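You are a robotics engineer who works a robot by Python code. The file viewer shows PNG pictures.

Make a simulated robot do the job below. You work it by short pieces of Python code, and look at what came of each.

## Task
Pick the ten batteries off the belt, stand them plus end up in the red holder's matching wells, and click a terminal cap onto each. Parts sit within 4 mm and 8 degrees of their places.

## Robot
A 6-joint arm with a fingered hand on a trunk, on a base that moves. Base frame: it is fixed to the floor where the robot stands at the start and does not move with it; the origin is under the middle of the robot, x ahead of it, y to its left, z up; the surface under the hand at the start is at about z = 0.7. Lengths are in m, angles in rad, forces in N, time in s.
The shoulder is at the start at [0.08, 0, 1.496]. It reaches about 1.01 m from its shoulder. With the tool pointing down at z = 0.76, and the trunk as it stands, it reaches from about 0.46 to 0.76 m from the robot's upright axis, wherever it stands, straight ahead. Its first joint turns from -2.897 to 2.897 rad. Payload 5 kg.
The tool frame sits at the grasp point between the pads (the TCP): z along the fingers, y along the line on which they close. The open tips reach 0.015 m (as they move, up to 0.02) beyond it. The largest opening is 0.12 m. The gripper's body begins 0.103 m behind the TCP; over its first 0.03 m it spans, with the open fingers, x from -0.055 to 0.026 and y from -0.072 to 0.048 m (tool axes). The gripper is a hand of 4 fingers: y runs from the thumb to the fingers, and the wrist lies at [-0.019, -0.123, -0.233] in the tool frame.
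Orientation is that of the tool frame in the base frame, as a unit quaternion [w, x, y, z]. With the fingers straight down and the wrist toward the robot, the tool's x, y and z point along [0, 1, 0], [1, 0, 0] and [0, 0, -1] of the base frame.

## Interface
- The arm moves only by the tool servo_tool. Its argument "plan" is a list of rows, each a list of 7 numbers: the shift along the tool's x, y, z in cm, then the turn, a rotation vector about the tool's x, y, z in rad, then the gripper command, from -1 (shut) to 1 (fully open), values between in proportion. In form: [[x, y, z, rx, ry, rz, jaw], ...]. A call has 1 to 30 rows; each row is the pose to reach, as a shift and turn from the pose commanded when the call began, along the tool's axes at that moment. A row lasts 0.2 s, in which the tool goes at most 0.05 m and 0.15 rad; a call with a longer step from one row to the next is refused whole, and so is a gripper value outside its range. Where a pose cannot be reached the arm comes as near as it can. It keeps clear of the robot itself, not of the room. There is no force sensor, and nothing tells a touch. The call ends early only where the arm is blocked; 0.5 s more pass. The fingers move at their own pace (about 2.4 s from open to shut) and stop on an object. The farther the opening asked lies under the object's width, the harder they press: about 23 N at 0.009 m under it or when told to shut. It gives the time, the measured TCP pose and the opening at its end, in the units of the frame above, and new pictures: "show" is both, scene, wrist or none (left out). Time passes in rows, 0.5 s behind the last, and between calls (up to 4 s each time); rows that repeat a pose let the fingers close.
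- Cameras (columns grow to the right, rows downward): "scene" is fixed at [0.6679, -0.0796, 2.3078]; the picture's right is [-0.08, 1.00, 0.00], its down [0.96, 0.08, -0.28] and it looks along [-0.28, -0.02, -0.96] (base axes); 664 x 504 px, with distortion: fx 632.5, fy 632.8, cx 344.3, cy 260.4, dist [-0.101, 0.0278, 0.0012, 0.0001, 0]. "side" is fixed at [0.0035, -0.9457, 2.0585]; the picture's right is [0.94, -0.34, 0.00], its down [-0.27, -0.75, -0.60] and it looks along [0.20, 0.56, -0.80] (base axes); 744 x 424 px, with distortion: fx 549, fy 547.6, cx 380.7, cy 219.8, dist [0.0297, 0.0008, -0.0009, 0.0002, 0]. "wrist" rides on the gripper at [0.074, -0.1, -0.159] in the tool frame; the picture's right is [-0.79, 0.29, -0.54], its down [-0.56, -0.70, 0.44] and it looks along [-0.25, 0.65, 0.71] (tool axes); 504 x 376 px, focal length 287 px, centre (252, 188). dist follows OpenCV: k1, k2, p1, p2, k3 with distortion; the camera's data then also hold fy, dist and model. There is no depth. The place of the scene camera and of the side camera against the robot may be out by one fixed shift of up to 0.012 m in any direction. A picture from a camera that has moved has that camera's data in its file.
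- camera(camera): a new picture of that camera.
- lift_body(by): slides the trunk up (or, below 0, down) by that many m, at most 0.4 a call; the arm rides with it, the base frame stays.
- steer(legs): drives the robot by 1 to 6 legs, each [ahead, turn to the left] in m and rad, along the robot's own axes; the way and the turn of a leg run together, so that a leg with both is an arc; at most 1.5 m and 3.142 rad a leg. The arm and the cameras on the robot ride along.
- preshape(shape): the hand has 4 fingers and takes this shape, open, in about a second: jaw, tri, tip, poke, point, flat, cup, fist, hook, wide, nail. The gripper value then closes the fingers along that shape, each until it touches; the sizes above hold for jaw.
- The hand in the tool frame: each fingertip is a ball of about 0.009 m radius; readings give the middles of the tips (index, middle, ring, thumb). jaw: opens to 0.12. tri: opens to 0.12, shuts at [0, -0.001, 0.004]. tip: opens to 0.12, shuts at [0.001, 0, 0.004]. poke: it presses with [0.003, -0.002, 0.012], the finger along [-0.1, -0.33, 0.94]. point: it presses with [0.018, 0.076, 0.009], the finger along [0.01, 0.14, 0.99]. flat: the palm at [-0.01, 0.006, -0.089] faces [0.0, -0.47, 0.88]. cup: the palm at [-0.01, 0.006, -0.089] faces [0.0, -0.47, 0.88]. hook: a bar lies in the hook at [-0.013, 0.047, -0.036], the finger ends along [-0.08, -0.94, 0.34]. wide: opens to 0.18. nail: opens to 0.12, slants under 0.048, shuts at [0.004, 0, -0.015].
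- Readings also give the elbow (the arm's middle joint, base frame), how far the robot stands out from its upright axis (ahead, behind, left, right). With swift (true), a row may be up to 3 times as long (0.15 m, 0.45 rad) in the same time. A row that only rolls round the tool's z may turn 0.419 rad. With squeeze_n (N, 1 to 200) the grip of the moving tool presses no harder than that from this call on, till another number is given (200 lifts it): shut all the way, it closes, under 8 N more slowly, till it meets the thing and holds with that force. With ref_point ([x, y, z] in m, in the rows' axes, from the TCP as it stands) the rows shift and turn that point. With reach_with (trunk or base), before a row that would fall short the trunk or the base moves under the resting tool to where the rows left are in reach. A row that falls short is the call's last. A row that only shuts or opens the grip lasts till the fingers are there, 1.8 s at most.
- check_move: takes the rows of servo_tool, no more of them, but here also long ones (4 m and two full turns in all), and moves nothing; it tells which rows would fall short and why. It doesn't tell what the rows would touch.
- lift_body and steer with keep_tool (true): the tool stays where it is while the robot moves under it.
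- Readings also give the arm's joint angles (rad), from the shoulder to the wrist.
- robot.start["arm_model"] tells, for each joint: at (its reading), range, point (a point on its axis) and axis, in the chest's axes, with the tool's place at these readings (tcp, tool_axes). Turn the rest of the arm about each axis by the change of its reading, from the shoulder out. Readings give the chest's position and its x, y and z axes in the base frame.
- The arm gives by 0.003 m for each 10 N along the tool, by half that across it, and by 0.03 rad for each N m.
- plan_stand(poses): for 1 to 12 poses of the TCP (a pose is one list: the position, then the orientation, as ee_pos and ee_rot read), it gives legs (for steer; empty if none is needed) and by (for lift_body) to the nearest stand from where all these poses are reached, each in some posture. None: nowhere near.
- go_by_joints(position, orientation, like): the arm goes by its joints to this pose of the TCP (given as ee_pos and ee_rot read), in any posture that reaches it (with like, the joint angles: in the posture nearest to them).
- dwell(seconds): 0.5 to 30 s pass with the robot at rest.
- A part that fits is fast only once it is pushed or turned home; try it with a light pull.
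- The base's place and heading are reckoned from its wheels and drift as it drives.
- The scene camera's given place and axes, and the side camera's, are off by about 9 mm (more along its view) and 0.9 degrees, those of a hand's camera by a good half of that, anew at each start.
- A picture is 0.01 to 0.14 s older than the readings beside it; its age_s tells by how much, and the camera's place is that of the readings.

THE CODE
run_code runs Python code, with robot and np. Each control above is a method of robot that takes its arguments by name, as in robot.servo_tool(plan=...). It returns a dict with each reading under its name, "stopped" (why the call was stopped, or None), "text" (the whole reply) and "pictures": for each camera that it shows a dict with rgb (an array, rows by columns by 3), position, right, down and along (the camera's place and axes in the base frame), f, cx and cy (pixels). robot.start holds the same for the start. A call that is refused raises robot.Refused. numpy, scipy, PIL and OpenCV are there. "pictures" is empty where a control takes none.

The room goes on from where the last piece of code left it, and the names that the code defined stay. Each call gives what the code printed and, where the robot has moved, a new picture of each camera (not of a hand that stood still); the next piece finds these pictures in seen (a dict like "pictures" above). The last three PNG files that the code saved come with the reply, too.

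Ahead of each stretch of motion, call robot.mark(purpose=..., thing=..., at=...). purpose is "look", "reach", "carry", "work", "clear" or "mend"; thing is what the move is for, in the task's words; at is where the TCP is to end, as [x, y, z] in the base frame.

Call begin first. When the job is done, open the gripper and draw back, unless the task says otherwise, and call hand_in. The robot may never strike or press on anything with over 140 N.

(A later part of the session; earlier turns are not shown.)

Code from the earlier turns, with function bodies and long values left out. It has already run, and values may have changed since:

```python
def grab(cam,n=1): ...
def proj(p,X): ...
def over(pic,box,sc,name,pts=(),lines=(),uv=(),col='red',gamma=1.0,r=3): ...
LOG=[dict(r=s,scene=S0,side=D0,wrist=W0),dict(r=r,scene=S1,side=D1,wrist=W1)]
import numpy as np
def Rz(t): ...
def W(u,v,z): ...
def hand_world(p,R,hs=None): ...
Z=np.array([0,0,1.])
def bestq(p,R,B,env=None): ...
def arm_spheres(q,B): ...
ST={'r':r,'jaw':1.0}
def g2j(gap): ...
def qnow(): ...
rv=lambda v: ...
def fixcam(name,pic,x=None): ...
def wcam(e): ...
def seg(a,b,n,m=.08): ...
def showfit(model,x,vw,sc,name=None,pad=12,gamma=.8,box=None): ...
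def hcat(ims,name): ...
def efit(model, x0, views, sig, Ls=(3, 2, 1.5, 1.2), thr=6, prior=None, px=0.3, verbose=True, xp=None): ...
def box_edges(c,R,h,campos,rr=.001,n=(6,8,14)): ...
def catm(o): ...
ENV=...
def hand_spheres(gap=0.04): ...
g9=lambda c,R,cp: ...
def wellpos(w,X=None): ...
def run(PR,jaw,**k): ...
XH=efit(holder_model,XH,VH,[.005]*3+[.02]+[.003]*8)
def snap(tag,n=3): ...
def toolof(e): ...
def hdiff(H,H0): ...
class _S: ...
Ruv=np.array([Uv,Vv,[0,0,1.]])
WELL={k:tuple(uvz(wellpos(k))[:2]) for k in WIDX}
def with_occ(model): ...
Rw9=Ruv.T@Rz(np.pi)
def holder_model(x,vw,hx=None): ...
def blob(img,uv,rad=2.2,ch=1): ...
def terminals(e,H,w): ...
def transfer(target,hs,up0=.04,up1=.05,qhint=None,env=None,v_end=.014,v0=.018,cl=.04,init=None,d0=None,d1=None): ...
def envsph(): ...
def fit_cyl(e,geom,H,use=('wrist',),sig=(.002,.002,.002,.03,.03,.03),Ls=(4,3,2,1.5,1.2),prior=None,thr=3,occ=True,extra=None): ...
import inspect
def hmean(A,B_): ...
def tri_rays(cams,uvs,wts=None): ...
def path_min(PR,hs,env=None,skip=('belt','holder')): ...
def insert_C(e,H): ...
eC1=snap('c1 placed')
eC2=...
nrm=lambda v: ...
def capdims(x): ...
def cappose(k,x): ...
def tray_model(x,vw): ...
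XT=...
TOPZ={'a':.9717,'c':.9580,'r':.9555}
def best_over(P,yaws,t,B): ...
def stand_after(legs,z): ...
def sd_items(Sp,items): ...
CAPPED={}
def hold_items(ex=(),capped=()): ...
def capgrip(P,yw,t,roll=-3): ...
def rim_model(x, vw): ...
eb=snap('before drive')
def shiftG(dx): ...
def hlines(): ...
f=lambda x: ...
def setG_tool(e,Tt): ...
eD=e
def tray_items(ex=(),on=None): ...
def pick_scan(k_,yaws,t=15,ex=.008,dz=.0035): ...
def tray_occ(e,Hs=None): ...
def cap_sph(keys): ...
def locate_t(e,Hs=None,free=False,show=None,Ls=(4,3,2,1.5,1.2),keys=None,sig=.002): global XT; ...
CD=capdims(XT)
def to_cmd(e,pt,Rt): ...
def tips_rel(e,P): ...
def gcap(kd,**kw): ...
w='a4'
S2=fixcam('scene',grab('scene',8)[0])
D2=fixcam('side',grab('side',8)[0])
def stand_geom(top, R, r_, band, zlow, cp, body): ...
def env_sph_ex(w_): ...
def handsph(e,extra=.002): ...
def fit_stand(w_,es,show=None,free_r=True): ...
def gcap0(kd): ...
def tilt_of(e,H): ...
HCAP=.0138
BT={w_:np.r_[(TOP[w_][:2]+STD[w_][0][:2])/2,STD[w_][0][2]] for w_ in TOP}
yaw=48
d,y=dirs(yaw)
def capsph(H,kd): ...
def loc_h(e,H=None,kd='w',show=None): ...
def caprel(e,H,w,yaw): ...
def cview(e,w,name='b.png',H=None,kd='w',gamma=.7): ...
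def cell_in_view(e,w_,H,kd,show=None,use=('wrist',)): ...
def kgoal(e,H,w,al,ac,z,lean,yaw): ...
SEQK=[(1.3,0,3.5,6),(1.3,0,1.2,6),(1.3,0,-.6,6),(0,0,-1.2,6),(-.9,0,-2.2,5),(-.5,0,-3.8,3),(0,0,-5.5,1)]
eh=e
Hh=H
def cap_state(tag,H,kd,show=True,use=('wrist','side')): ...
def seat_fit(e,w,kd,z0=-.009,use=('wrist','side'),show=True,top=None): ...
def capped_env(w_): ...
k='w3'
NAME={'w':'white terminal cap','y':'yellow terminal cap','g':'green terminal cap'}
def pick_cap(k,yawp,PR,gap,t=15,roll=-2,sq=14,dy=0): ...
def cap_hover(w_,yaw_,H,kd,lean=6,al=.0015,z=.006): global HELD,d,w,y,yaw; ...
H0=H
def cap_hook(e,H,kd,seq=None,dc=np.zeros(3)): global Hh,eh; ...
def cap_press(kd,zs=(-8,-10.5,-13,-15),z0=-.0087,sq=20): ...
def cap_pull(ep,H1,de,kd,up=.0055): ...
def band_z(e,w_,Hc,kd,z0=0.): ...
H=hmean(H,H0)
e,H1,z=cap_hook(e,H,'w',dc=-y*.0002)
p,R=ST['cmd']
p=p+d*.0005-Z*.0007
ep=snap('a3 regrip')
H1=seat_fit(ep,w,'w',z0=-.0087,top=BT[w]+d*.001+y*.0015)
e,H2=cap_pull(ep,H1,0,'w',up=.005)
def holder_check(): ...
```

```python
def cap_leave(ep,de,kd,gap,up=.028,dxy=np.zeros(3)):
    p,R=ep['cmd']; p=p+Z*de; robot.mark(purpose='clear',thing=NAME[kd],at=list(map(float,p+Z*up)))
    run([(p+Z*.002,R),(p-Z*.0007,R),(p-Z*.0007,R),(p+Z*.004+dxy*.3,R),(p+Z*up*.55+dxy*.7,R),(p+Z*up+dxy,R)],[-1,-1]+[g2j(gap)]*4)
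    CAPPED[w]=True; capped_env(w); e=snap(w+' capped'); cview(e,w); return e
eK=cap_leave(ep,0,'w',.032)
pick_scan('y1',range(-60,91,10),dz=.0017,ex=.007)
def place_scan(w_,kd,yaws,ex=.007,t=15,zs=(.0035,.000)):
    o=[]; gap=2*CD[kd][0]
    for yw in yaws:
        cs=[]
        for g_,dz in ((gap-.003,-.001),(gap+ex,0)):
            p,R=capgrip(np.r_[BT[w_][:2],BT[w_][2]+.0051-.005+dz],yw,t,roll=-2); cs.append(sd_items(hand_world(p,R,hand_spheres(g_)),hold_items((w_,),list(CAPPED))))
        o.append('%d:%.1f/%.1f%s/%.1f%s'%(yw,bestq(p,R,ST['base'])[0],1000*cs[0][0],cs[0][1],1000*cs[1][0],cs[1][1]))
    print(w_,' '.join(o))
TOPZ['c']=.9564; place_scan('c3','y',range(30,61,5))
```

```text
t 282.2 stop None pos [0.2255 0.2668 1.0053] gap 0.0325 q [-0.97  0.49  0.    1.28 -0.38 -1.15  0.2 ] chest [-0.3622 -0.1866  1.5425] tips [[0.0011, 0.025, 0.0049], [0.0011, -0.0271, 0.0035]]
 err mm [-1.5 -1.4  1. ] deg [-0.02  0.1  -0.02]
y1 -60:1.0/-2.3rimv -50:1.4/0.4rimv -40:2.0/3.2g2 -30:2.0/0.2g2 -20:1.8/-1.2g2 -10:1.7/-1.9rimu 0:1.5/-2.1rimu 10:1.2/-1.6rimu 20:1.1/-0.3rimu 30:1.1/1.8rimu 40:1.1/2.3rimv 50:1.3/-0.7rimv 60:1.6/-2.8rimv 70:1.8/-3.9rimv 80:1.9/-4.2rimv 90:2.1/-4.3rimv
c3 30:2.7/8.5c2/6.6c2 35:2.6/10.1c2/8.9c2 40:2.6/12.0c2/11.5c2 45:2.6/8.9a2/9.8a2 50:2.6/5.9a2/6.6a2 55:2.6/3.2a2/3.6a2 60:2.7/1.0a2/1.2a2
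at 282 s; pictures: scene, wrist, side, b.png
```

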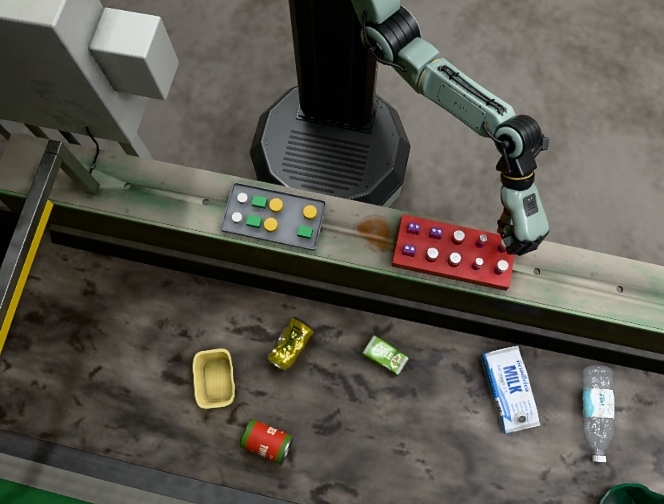

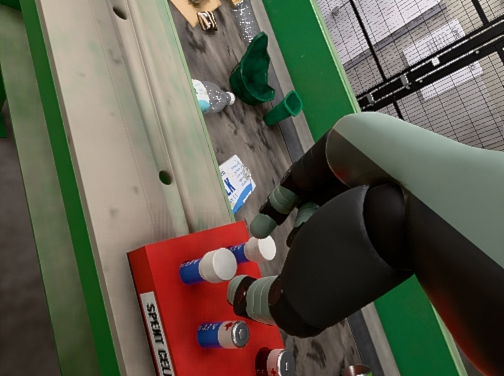

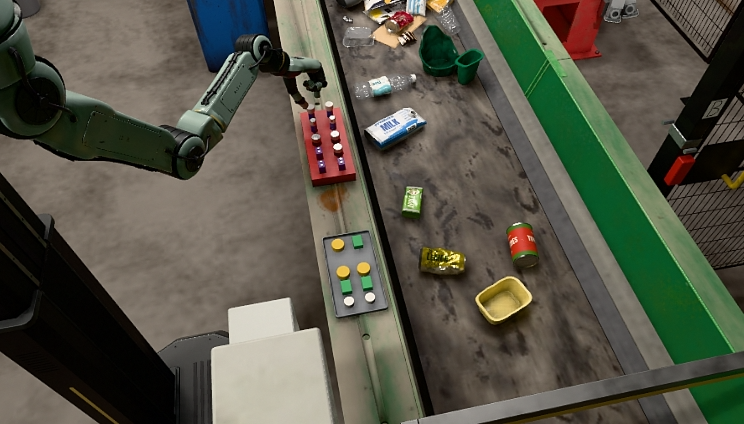

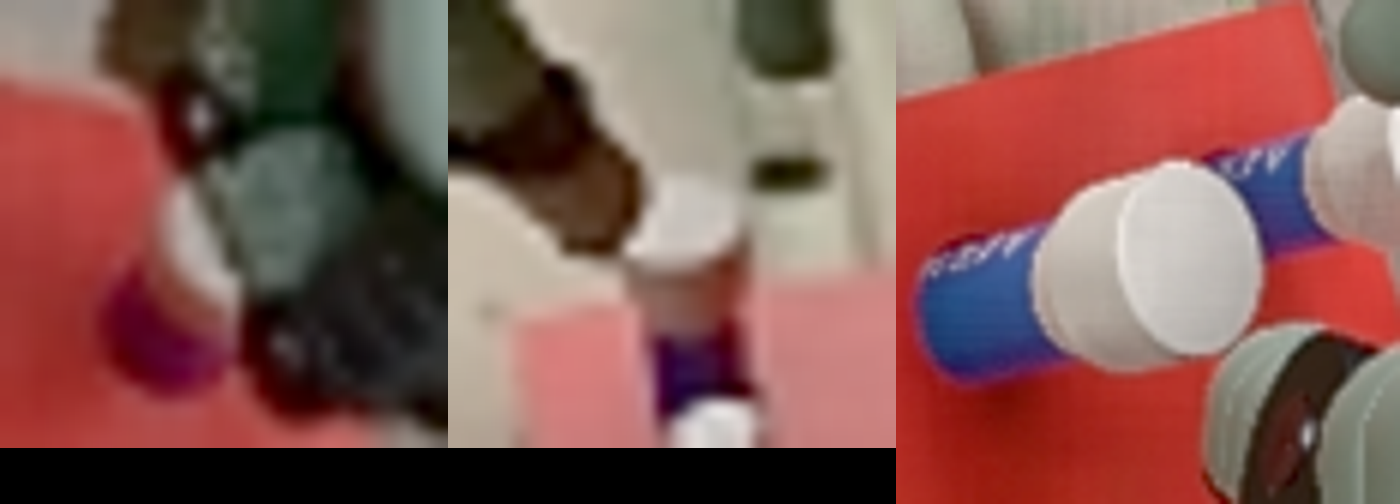

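```python
OFFT=W(-.002,.001,.0006)
def go_pick(k_,yawp_,gap,t=15,roll=-2,sq=12,dy=0):
    global k
    k=k_; pt,Rt=capgrip(cappose(k,XT)[0]-Z*.0017,yawp_,t,roll=roll); hov=pt-OFFT+Z*.021
    PR=transfer((hov,Rt),hand_spheres(gap),up0=.005,up1=.03,env=ENV,v0=.035,v_end=.022); pm=path_min(PR[:-2],hand_spheres(gap)); print(len(PR),pm); assert pm[0]>.006
    return pick_cap(k,yawp_,PR,gap,t=t,roll=roll,sq=sq,dy=dy)
e0,H=go_pick('y1',36,.037)
```

```text
q goal [-0.11 -0.15  0.    1.94  0.16 -1.08 -0.64] cost 0.16 rows 16 arm (0.21, 'tray', 6, 15) hand (0.008, 'tray', 0, 15) col 0.039 jm 0.57 q4min 1.31 |q6|min 1.08
  mid-path rows 80 arm (0.213, 'cbox', 6, 79) hand (0.019, 'in_a3', 0, 0) col 0.042 jm 0.55 q4min 1.29 |q6|min 1.16
16 (0.02014193444760068, 'in_a3', 0, 0)
t 285.8 stop None pos [ 0.1678 -0.1791  0.9416] gap 0.0348 q [-0.11 -0.16  0.    1.94  0.16 -1.07 -0.64] chest [-0.362  -0.1868  1.5425] tips [[-0.0005, 0.0271, 0.0048], [0.0, -0.0289, 0.0036]]
 err mm [0.1 0.3 1.4] deg [-0.   -0.29 -0.22]
  fit [(92, 0.2)]
  locate_t corr mm [ 0.2  1.  -0.3] [ 1.   0.4 -1.1] sd [0.26 0.13 0.26] tool-cmd [0.2 1.  0.5]
  fit [(47, 0.21)]
  own cap offset [ 0.2 -0.  -0. ]
t 288.1 stop None pos [ 0.1628 -0.1813  0.921 ] gap 0.0240 q [-0.11 -0.17  0.    1.89  0.16 -1.02 -0.64] chest [-0.3624 -0.1868  1.5425] tips [[0.0018, 0.0191, 0.0059], [-0.0001, -0.0249, 0.0035]]
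 err mm [-2.7 -2.1  1.7] deg [ 0.14 -0.07 -0.25]
  fit [(25, 0.22)]
  locate_t corr mm [-0.1  3.5 -0.6] [1.1 0.6 0.3] sd [0.6  0.45 0.51] tool-cmd [-2.1  1.   0.6]
  fit [(34, 0.19), (38, 0.19)]
c [-0.0007 -0.0015  0.0031] d_mm [ 0.4 -2.5  0.2] d_deg [-0.  -0.8  0. ]
[[ -1.9  20.7  -2.7]
 [ -0.3 -23.3  -1.2]]
at 288 s; pictures: scene, wrist, side, c.png, a.png
```

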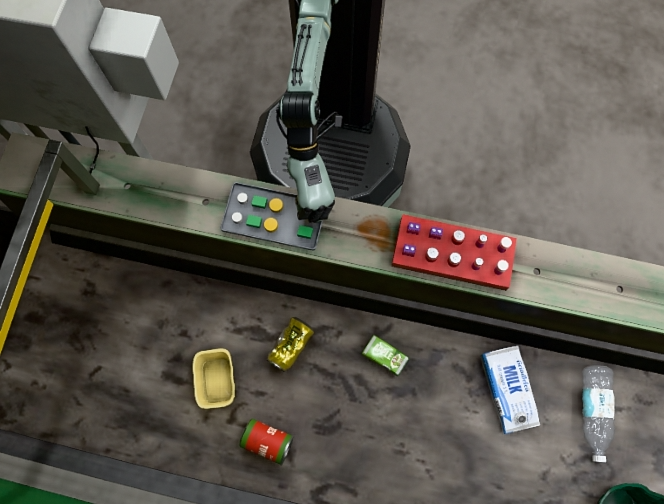

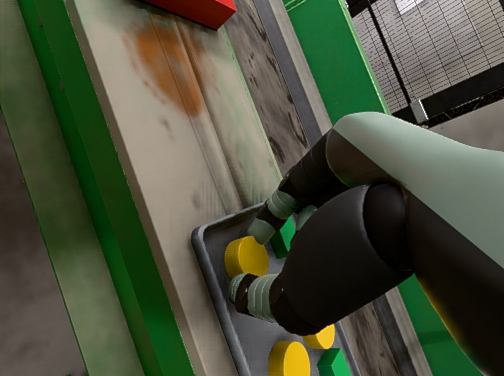

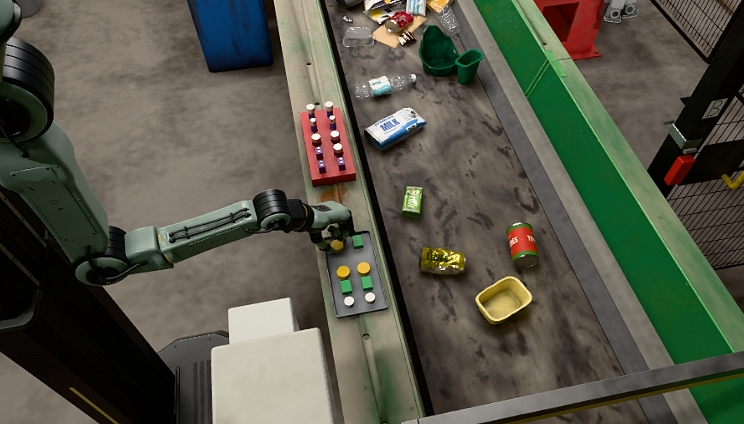

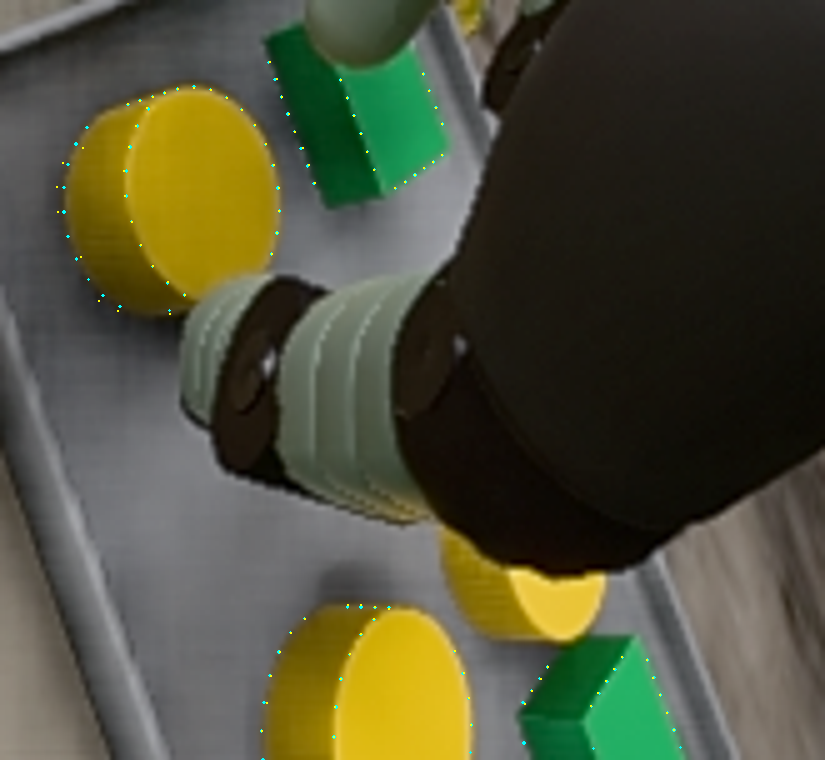

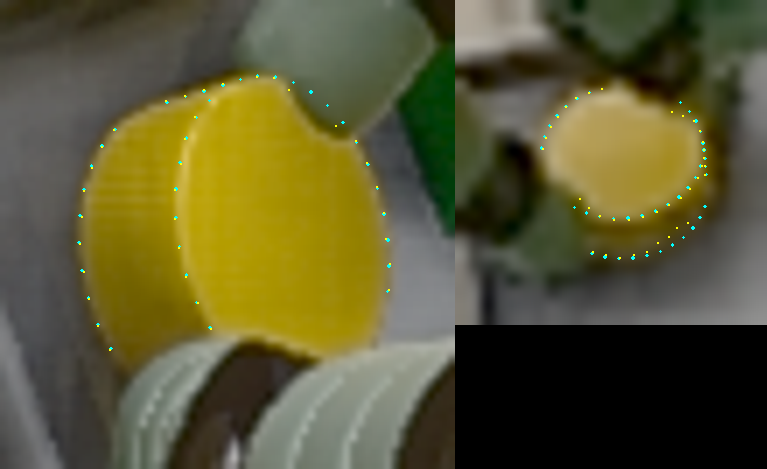

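```python
H0=H; e,H=cap_hover('c3',40,H0,'y',lean=4.5)
```

```text
q goal [-0.75  0.37  0.    1.41 -0.19 -1.11  0.02] cost 0.10 rows 16 arm (0.194, 'tray', 6, 0) hand (-0.022, 'tray', 54, 0) col 0.037 jm 0.60 q4min 1.41 |q6|min 1.03
  mid-path rows 80 arm (0.213, 'cbox', 6, 0) hand (0.003, 'tray', 54, 0) col 0.038 jm 0.60 q4min 1.47 |q6|min 1.11
16 (0.016963309712781666, 'tray', 54, 0)
t 291.8 stop None pos [0.2641 0.1555 0.9771] gap 0.0247 q [-0.75  0.36  0.    1.41 -0.19 -1.1   0.03] chest [-0.362  -0.1865  1.5425] tips [[0.0012, 0.0192, 0.0044], [-0.0002, -0.0248, 0.0028]]
 err mm [-1.5 -1.6 -0.9] deg [-0.02 -0.19 -0.05]
  locate n 127 corr mm [-0.2  0.9  0.7] [0.5 0.3 0.9] sd [0.1  0.25 0.24] tool-cmd [-0.5 -0.   0.3]
  fit [(34, 0.25), (41, 0.23)]
c [-0.001  -0.001   0.0044] d_mm [-0.3  0.6  1.2] d_deg [ 1.2  0.3 -0.5]
rim along,across,z mm [2.8 1.3 4. ] lean [4.7 1.1] | rim along,across,z mm [2.4 1.  5.1] lean [ 4.4 -0.2]
  fit [(28, 0.2), (24, 0.26)]
  cell top shift (along,across,z) [ 0.4 -0.2  0.1] lean [ 0.2 -0.7] sd [0.19 0.1  0.22]
at 292 s; pictures: scene, wrist, side, a.png, b.png
```

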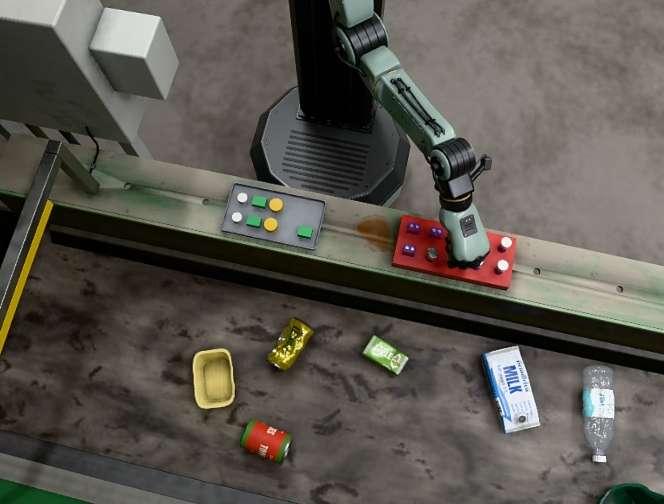

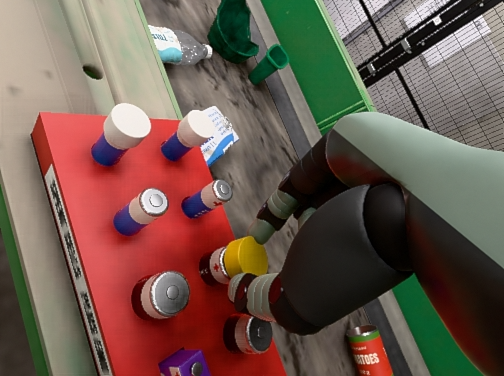

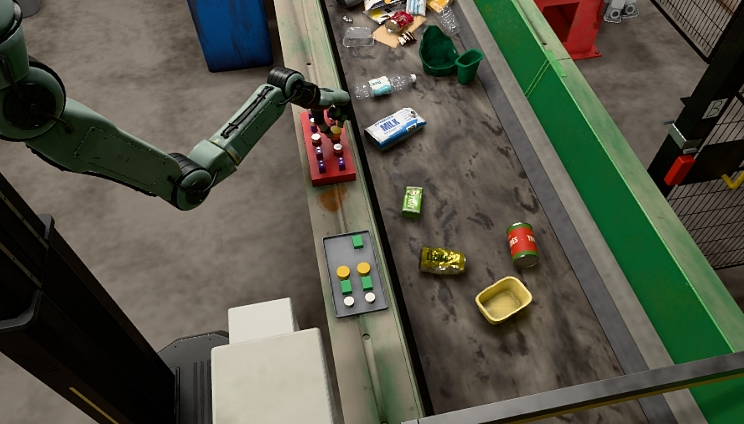

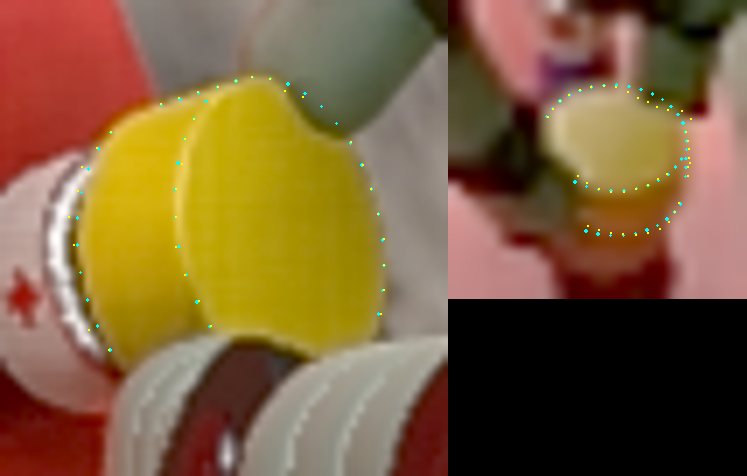

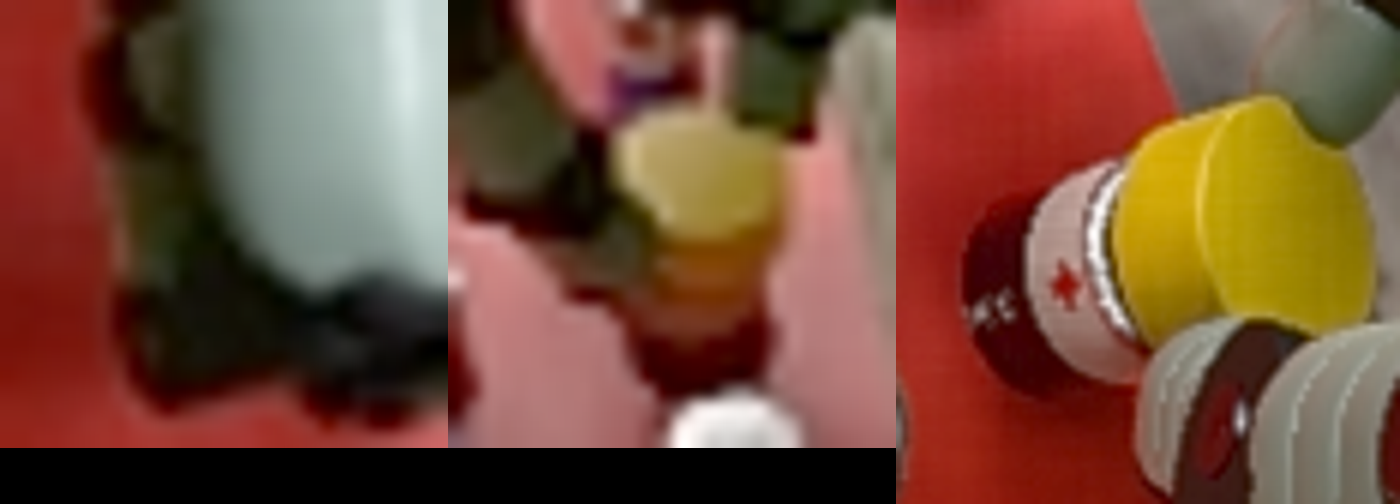

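```python
SEQY=[(1.3,0,2.8,4.5),(1.3,0,1.2,4.5),(1.3,0,-.6,4.5),(0,0,-1.2,4.5),(-.8,0,-2.2,4),(-.4,0,-3.8,2.2),(0,0,-5.5,.7)]
def cap_pull(ep,H1,de,kd,up=.005):
    p,R=ep['cmd']; run([(p+Z*(de+up)*t,R) for t in (.4,.8,1)],-1,squeeze_n=9)
    e=snap('pull '+w); loc_h(e,H1,kd); H2=fit_cyl(e,gcap0(kd),H1,use=('wrist','side'),Ls=(3,2,1.5,1.2),sig=(.001,.001,.001,.02,.02,.03)); print('  pull',hdiff(H2,H1),caprel(e,H2,w,yaw))
    hcat([over(wcam(x_),(185,215,295,305),8,None,gamma=.7) for x_ in (ep,e)],'b.png'); return e,H2
H=hmean(H,H0)
e,H1,z=cap_hook(e,H,'y',seq=SEQY,dc=d*.0002-y*.0001); print(z)
if z<-.0038:
    ep,H1,de=cap_press('y',zs=(-8,-10.3,-12.3,-13.8),sq=14); g1=band_z(ep,w,H1,'y'); yawp=yaw; print(tips_rel(ep,toolof(ep)[0]+toolof(ep)[1]@H1['c']))
    e,H2=cap_pull(ep,H1,de,'y'); g2=band_z(e,w,H2,'y')
```

```text
t 293.7 stop None pos [0.2601 0.1564 0.969 ] gap 0.0248 q [-0.79  0.35  0.    1.39 -0.28 -1.07  0.06] chest [-0.3621 -0.1865  1.5425] tips [[0.0012, 0.0192, 0.0049], [-0.0002, -0.0248, 0.0028]]
 err mm [-2.4 -2.9  1.1] deg [-0.1  -0.2   0.01]
  locate n 126 corr mm [ 0.7  1.7 -0.2] [1.4 1.2 0.7] sd [0.12 0.23 0.22] tool-cmd [-1.  -0.9  0.5]
  fit [(26, 0.22), (32, 0.35)]
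c [-0.0013 -0.0005  0.0052] d_mm [-0.4  0.7  1.4] d_deg [ 0.9 -0.  -0.3]
rim along,across,z mm [ 1.2 -0.4 -6.6] lean [0.6 1. ] | rim along,across,z mm [ 0.4 -1.  -5.4] lean [0.7 0.1]
-0.006572146067281293
t 295.0 stop None pos [0.2609 0.1584 0.9624] gap 0.0243 q [-0.79  0.36  0.    1.36 -0.3  -1.06  0.08] chest [-0.3625 -0.1875  1.5431] tips [[0.0011, 0.0184, 0.006], [-0.0012, -0.0241, 0.0026]]
 err mm [-1.5 -1.1  2.8] deg [ 0.08 -0.12  0.01]
  locate n 115 corr mm [ 0.7 -0.7  1. ] [ 0.3 -1.3 -0.2] sd [0.11 0.18 0.22] tool-cmd [-0.5 -2.1  3.6]
  fit [(25, 0.27), (29, 0.57)]
  seat: rim along,across,z mm [ 1.9 -1.6 -8.2] lean [-1.7  0.8] in hand [-0.0013 -0.0013  0.0015]
  deflection mm 3.3
  cell top under cap top 5.2 mm; cell raised 0.4 mm; n 14
[[ -1.2  19.9  -4.1]
 [  0.2 -22.7  -2. ]]
t 296.1 stop None pos [0.2602 0.1579 0.967 ] gap 0.0244 q [-0.79  0.36  0.    1.38 -0.29 -1.08  0.07] chest [-0.3606 -0.1883  1.5429] tips [[0.0014, 0.0219, 0.0052], [-0.0003, -0.0244, 0.0025]]
 err mm [-2.2 -1.6 -0.9] deg [ 0.19  0.08 -0.  ]
  locate n 130 corr mm [0.7 2.  1.1] [1.2 0.7 1.5] sd [0.12 0.22 0.22] tool-cmd [-1.4 -0.1  0.9]
  fit [(29, 0.22), (33, 0.1)]
  pull c [-0.0008 -0.0004  0.0043] d_mm [0.5 0.9 2.8] d_deg [-0. -0.  0.] rim along,across,z mm [-0.1 -0.2 -5.4] lean [-1.6  1.1]
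  cell top under cap top 5.1 mm; cell raised 3.2 mm; n 17
at 296 s; pictures: scene, wrist, side, a.png, b.png
```

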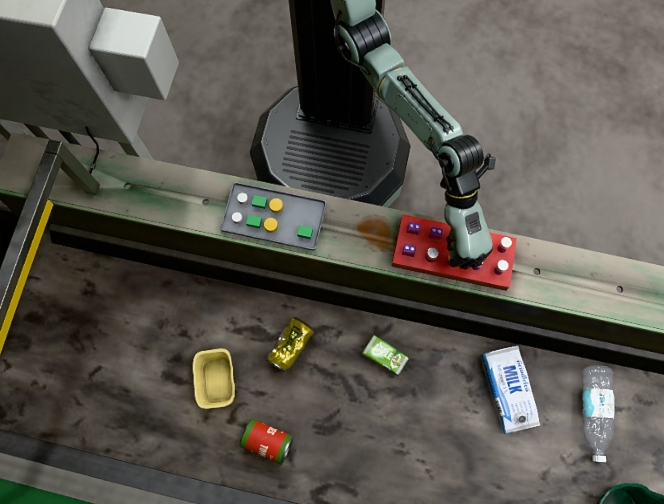

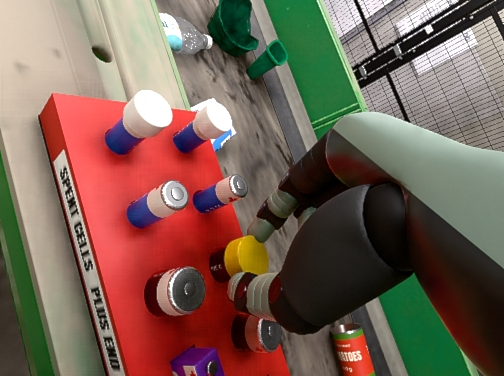

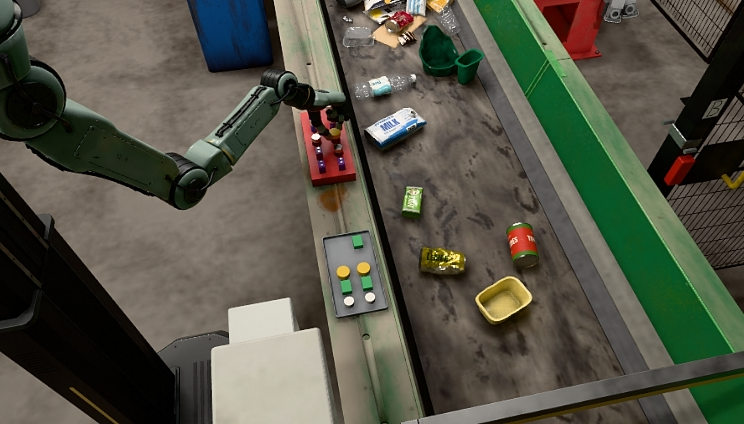

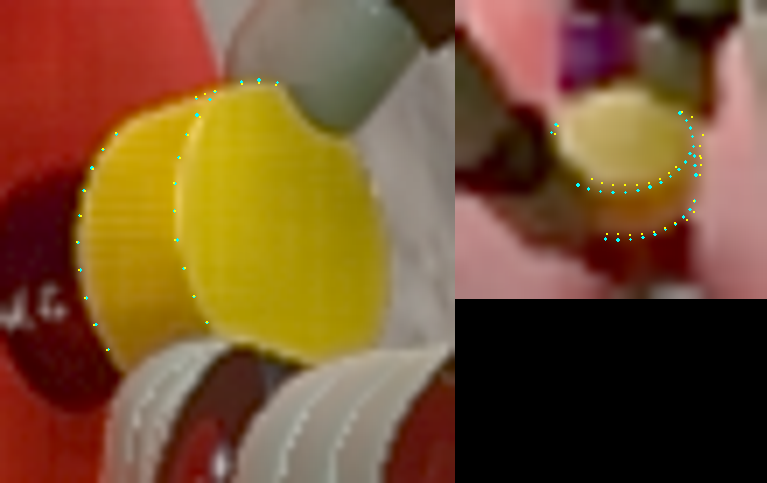

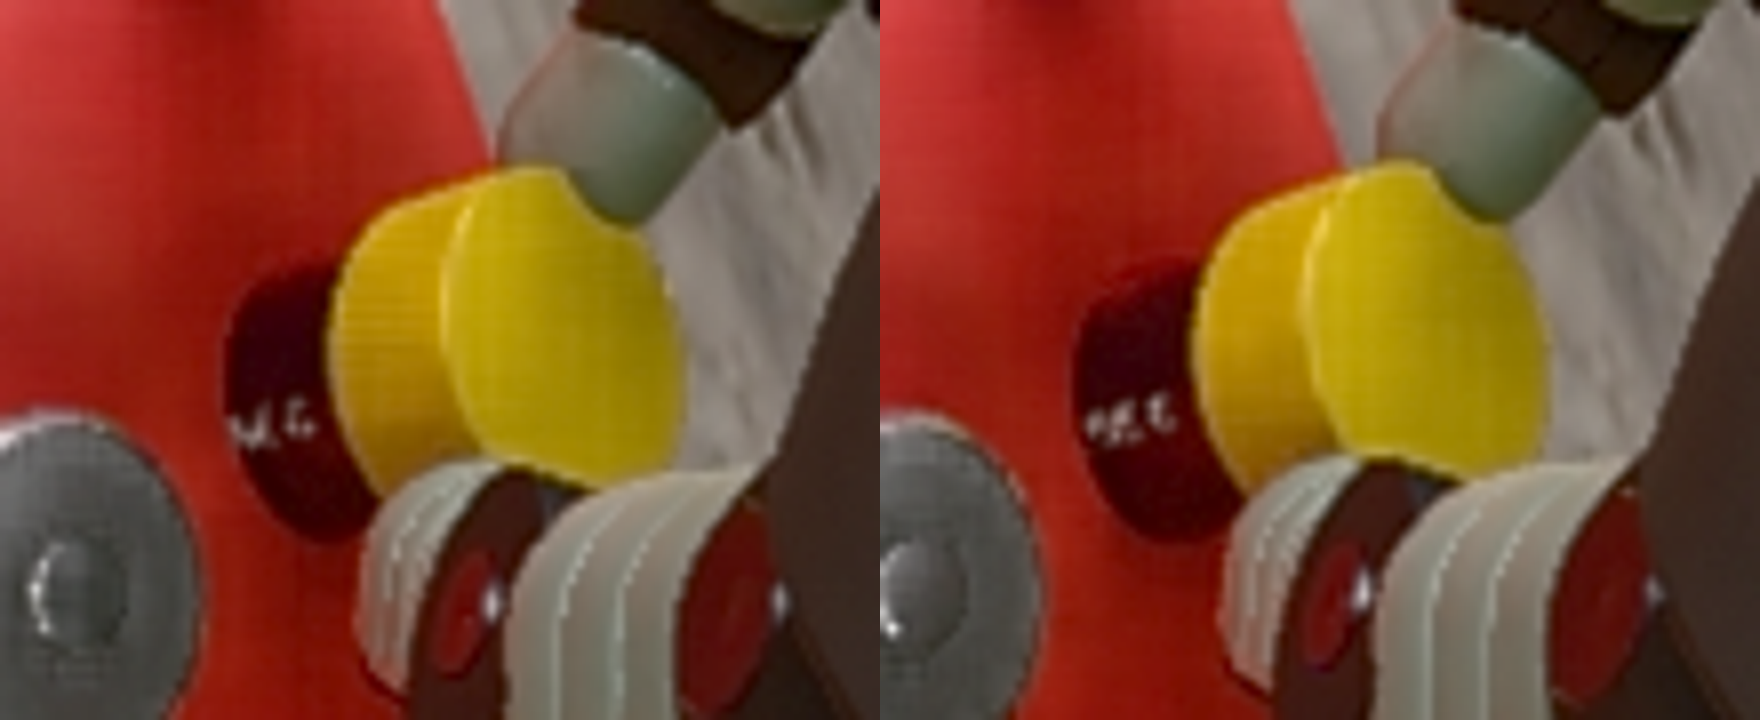

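```python
eK=cap_leave(ep,de+.0015,'y',.038,up=.035)
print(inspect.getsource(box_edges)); 
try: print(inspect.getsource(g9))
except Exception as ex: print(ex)
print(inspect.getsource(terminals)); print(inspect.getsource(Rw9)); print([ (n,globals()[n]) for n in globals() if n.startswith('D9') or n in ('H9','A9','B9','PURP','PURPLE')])
```

```text
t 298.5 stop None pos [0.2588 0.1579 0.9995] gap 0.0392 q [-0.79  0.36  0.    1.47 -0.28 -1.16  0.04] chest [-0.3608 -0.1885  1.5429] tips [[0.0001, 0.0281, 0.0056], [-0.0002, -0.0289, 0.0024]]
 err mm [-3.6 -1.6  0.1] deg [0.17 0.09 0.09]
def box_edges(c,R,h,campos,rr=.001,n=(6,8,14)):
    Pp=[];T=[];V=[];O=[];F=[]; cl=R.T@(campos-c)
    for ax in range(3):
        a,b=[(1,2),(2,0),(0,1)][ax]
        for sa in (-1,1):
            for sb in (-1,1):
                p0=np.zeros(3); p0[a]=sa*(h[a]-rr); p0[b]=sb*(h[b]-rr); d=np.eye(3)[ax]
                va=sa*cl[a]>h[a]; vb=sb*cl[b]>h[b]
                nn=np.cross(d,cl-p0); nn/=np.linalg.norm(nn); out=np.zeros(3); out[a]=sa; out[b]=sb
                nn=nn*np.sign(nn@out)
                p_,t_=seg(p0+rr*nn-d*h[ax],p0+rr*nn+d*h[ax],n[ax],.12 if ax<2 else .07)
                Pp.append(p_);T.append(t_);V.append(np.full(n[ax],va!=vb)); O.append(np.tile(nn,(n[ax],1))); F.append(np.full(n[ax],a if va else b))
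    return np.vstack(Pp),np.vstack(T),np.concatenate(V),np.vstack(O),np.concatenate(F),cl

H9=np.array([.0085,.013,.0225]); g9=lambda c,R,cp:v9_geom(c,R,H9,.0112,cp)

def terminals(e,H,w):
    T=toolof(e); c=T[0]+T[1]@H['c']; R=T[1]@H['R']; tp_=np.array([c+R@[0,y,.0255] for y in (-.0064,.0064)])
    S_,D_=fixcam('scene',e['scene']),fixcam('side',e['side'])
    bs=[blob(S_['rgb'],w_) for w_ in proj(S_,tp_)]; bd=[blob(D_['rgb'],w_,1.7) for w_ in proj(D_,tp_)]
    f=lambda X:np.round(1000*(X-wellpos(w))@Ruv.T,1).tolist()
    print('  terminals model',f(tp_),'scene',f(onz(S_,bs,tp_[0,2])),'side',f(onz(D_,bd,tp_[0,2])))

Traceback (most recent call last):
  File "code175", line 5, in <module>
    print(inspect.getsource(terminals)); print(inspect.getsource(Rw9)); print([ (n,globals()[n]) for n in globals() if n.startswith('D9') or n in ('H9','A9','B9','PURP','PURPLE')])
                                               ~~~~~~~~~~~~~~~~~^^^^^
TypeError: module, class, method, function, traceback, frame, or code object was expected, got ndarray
at 299 s; pictures: scene, wrist, side, b.png
```

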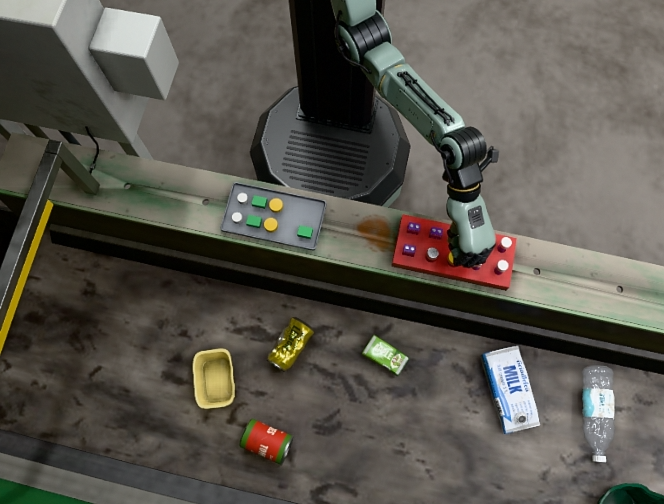

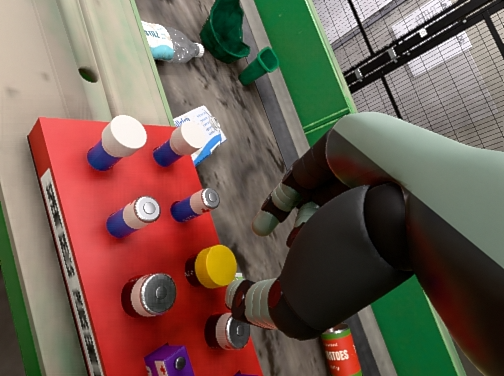

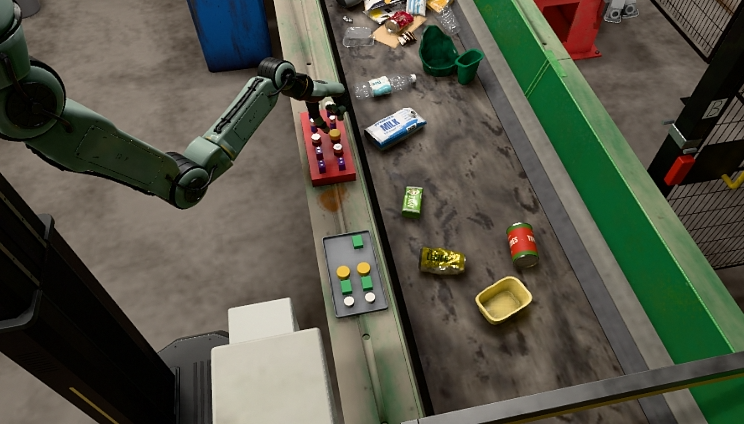

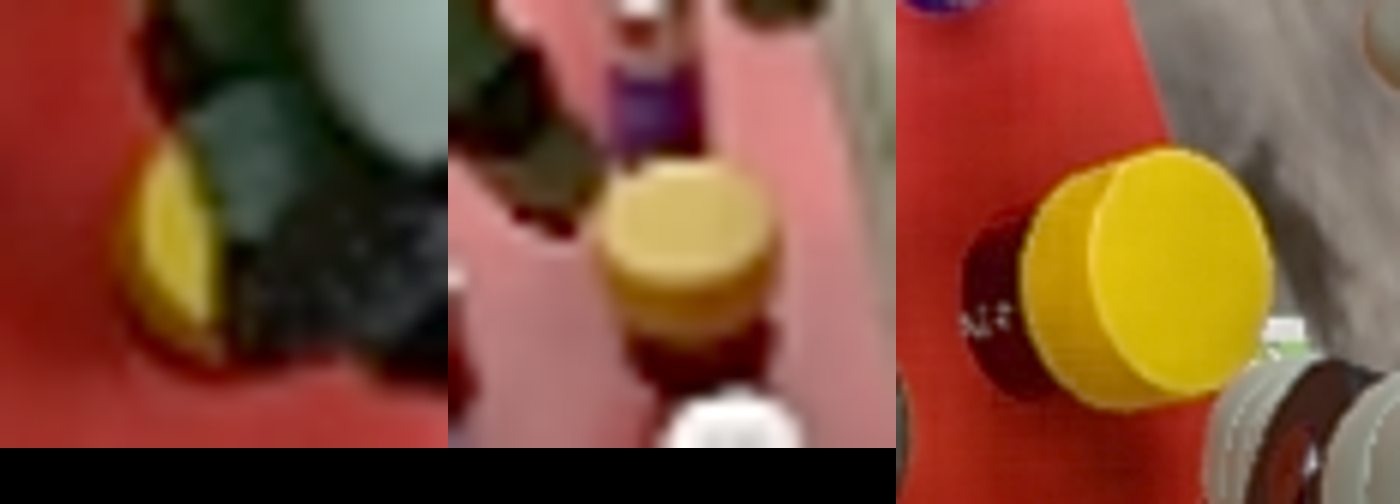

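```python
PUR=nrm([-.5,0,.85])
def v9s_geom(top,R,a,b,cp,zl=.022,band=.0112):
    cl=R.T@(cp-top); L=[]
    def ad(p0,p1,n,vis,O,col,m=.12): Pp,T=seg(np.array(p0,float),np.array(p1,float),n,m); L.append((Pp,T,np.full(n,bool(vis)),np.tile(np.array(O,float),(n,1)),np.tile(np.array(col,float),(n,1))))
    vx={s_:s_*cl[0]>a for s_ in (-1,1)}; vy={s_:s_*cl[1]>b for s_ in (-1,1)}
    for s_ in (-1,1):
        ad([s_*a,-b,0],[s_*a,b,0],12,not vx[s_],[s_,0,0],PUR); ad([-a,s_*b,0],[a,s_*b,0],8,not vy[s_],[0,s_,0],PUR)
        ad([-a,s_*b,0],[a,s_*b,0],8,vy[s_] and s_*cl[1]>b+.2*cl[2],-Z,nrm([.6,.4,.8]))
        ad([s_*a,-b,-band],[s_*a,b,-band],12,vx[s_] and s_*cl[0]>a+.2*cl[2],-Z,nrm([.5,.8,.3]))
        for t_ in (-1,1): ad([s_*a,t_*b,0],[s_*a,t_*b,-zl],10,vx[s_]!=vy[t_],[0,t_,0] if vx[s_] else [s_,0,0],PUR)
    Pp,T,V,O,C=catm(L); return Pp@R.T+top,T@R.T,V,O@R.T,C
RH=Rz(XH[3]); V9={}
def v9R(x): return rv([x[3],x[4],0])@RH@Rz(x[5])
def fit_v9(w_,es,show=None,x0=None,sig=None,extra=None,fixed=(),Ls=(3,2,1.5,1.2)):
    vs=[dict(cam=wcam(ee),occ=np.r_[handsph(ee),env_sph_ex(w_)] if extra is None else np.r_[handsph(ee),env_sph_ex(w_),extra]) for ee in es]+[dict(cam=c,Lk=.5,occ=env_sph_ex(w_) if extra is None else np.r_[handsph(es[0]),env_sph_ex(w_),extra],w=.6) for c in fixed]
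    m=with_occ(lambda x,vw:v9s_geom(x[:3],v9R(x),x[6],x[7],vw['cam']['position'],band=x[8]))
    x=efit(m,np.r_[wellpos(w_)+Z*.024,0,0,0,.0086,.0131,.0112] if x0 is None else x0,vs,sig or [.001,.001,.001,.02,.02,.03,.0002,.0002,.001],Ls=Ls,thr=5)
    print(w_,'top',np.round(1000*Ruv@(x[:3]-wellpos(w_)),1),'lean',np.round(np.degrees(Ruv@v9R(x)[:,2])[:2],1),'yaw %.1f'%np.degrees(x[5]),np.round(1000*x[6:],2),'sd',np.round(1000*efit.sd[:3],2))
    if show: hcat([showfit(m,x,v,6 if 'dist' not in v['cam'] else 12,gamma=.7,pad=6) for v in vs if len(v['obs'][0])],show)
    return x
eh2=[l for l in LOG if l.get('tag')=='C2 hover'][-1]
V9['r3']=fit_v9('r3',(eC1,eC2,eb,eD),'a.png',fixed=(S2,D2)); V9['r2']=fit_v9('r2',(eh2,eC1,eC2,eb),'b.png',fixed=(S2,D2)); V9['r1']=fit_v9('r1',(eC1,eh2),'c.png',fixed=(S2,D2))
for w_ in ('r1','r2','r3'):
    tp_=np.array([V9[w_][:3]+v9R(V9[w_])@[0,y_,.003] for y_ in (-.0064,.0064)])
    bs=[blob(S2['rgb'],u) for u in proj(S2,tp_)]; bd=[blob(D2['rgb'],u,1.7) for u in proj(D2,tp_)]
    print(w_,np.round(1000*Ruv@(tri_rays([S2,D2],[np.mean(bs,0),np.mean(bd,0)])[0]-wellpos(w_)),1))
```

```text
fit [(52, 0.1), (41, 0.35), (60, 0.12), (60, 0.18), (40, 0.57), (45, 0.55)]
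r3 top [-1.6  0.1 24.8] lean [0.1 0.6] yaw 0.6 [ 8.14 12.98 11.88] sd [0.13 0.07 0.16]
  fit [(48, 0.23), (36, 0.12), (16, 0.44), (38, 0.12), (45, 0.77), (39, 0.31)]
r2 top [-1.4 -0.7 24.1] lean [0.1 0.1] yaw -0.4 [ 8.2  12.88 11.23] sd [0.16 0.12 0.17]
  fit [(29, 0.08), (29, 0.14), (49, 0.44), (38, 0.26)]
r1 top [-1.1  0.3 23.8] lean [-0.2  0.3] yaw 1.0 [ 8.25 12.72 11.61] sd [0.15 0.15 0.24]
r1 [-0.5  0.2 26.4]
r2 [-0.7 -0.4 26.3]
r3 [-0.6 -0.4 26.6]
at 299 s; pictures: a.png, b.png, c.png
```

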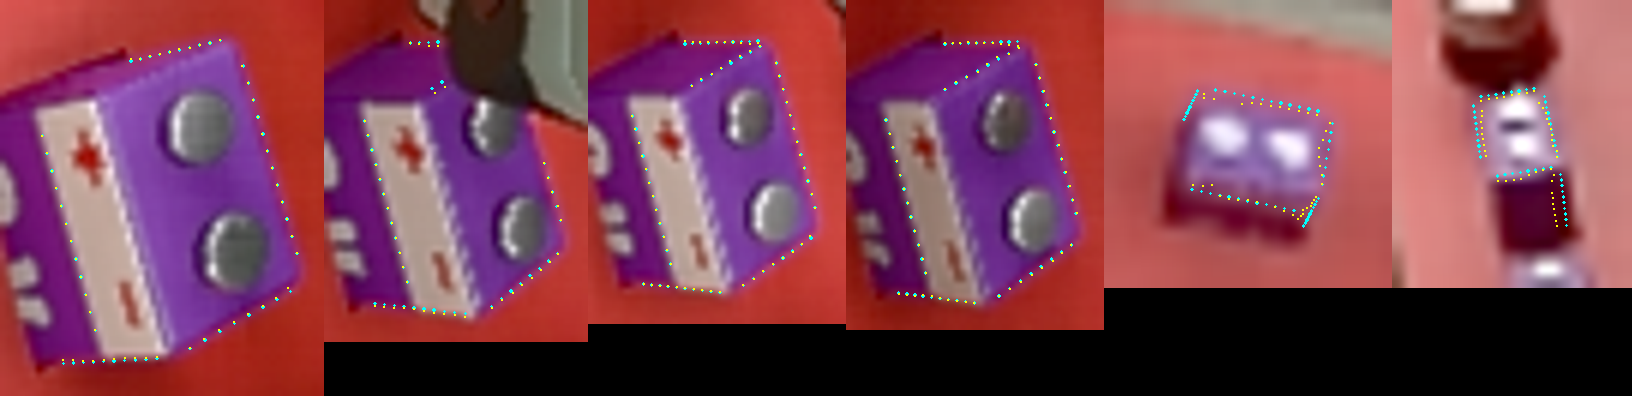

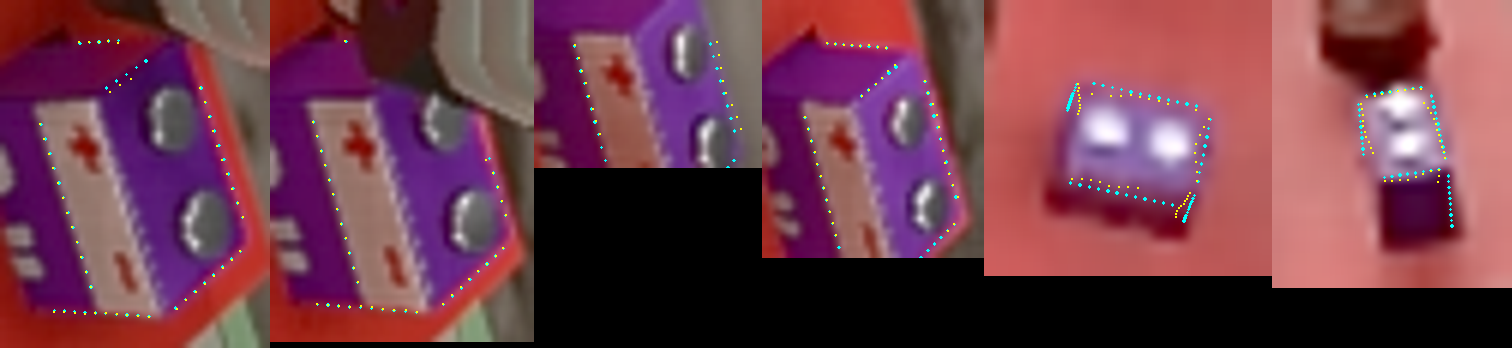

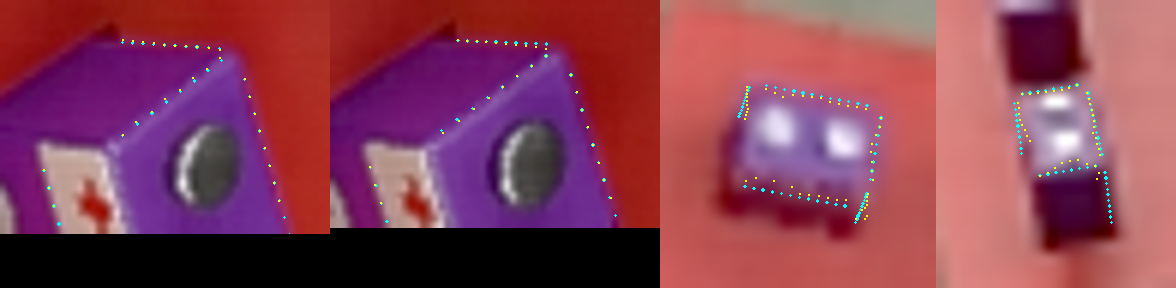

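```python
for w_,(du,dv,yw) in {'r1':(-.8,.25,.5),'r2':(-1.0,-.55,-.3),'r3':(-1.0,-.15,.4)}.items():
    BT[w_]=wellpos(w_)+W(du*1e-3,dv*1e-3,.0242); V9[w_]=np.radians(yw)
TOPZ['r']=.9543
for t in (15,25): pick_scan('g2',(0,),t=t,ex=.007,dz=.0017); place_scan('r3','g',(0,),t=t,ex=.005); place_scan('r2','g',(0,),t=t,ex=.006); place_scan('r1','g',(0,),t=t,ex=.006)
```

```text
g2 0:1.9/0.7rimu
r3 0:2.5/4.1c1/2.1c1
r2 0:2.6/10.4r1/7.9r1
r1 0:2.3/8.0r2/5.5r2
g2 0:2.0/0.7rimu
r3 0:2.3/4.0c1/1.8c1
r2 0:2.7/9.7r1/7.5r1
r1 0:2.3/7.4r2/4.6r2
at 299 s; pictures: none, as the robot has not moved
```

```python
e0,H=go_pick('g2',0,.029,dy=-.001)
print(np.round(H['R'],2))
```

```text
q goal [-0.31  0.01  0.    1.77 -0.43 -1.19  0.26] cost 0.09 rows 13 arm (0.195, 'tray', 8, 12) hand (0.008, 'tray', 0, 12) col 0.068 jm 0.72 q4min 1.48 |q6|min 1.18
  mid-path rows 80 arm (0.224, 'in_a1', 8, 0) hand (0.028, 'in_c3', 0, 0) col 0.069 jm 0.72 q4min 1.47 |q6|min 1.18
13 (0.025764809379869174, 'tray', 0, 10)
t 301.5 stop None pos [ 0.215  -0.1876  0.9415] gap 0.0273 q [-0.32  0.    0.    1.78 -0.44 -1.19  0.26] chest [-0.361  -0.1885  1.5429] tips [[0.0004, 0.0248, 0.0055], [0.0006, -0.0247, 0.0044]]
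 err mm [-2.6 -1.   1.3] deg [-0.19  0.   -0.11]
  fit [(76, 0.24)]
  locate_t corr mm [ 0.7  1.6 -0.8] [ 2.1 -0.2  1.2] sd [0.17 0.26 0.3 ] tool-cmd [-2.1 -0.1  0.3]
  fit [(36, 0.32)]
  own cap offset [ 0.1  0.  -0.2]
t 303.6 stop None pos [ 0.2134 -0.1868  0.9215] gap 0.0189 q [-0.32 -0.01  0.    1.72 -0.45 -1.14  0.3 ] chest [-0.3608 -0.1886  1.5429] tips [[0.0021, 0.0167, 0.0054], [0.0002, -0.0198, 0.0041]]
 err mm [-3.5 -1.4  2. ] deg [-0.23 -0.07 -0.14]
  fit [(44, 0.28)]
  locate_t corr mm [ 0.5  1.8 -0.3] [-0.1  0.2  1.1] sd [0.24 0.77 0.56] tool-cmd [-2.7  0.1  0.8]
  fit [(27, 0.29), (15, 0.16)]
c [ 0.0003 -0.0014  0.0029] d_mm [ 0.2 -2.  -0.1] d_deg [-0.3 -0.2 -2.4]
[[ -1.3  18.2  -2.3]
 [  0.5 -18.3  -1.8]]
[[ 0.04  0.97 -0.26]
 [ 1.   -0.03  0.04]
 [ 0.03 -0.26 -0.97]]
at 304 s; pictures: scene, wrist, side, c.png, a.png
```

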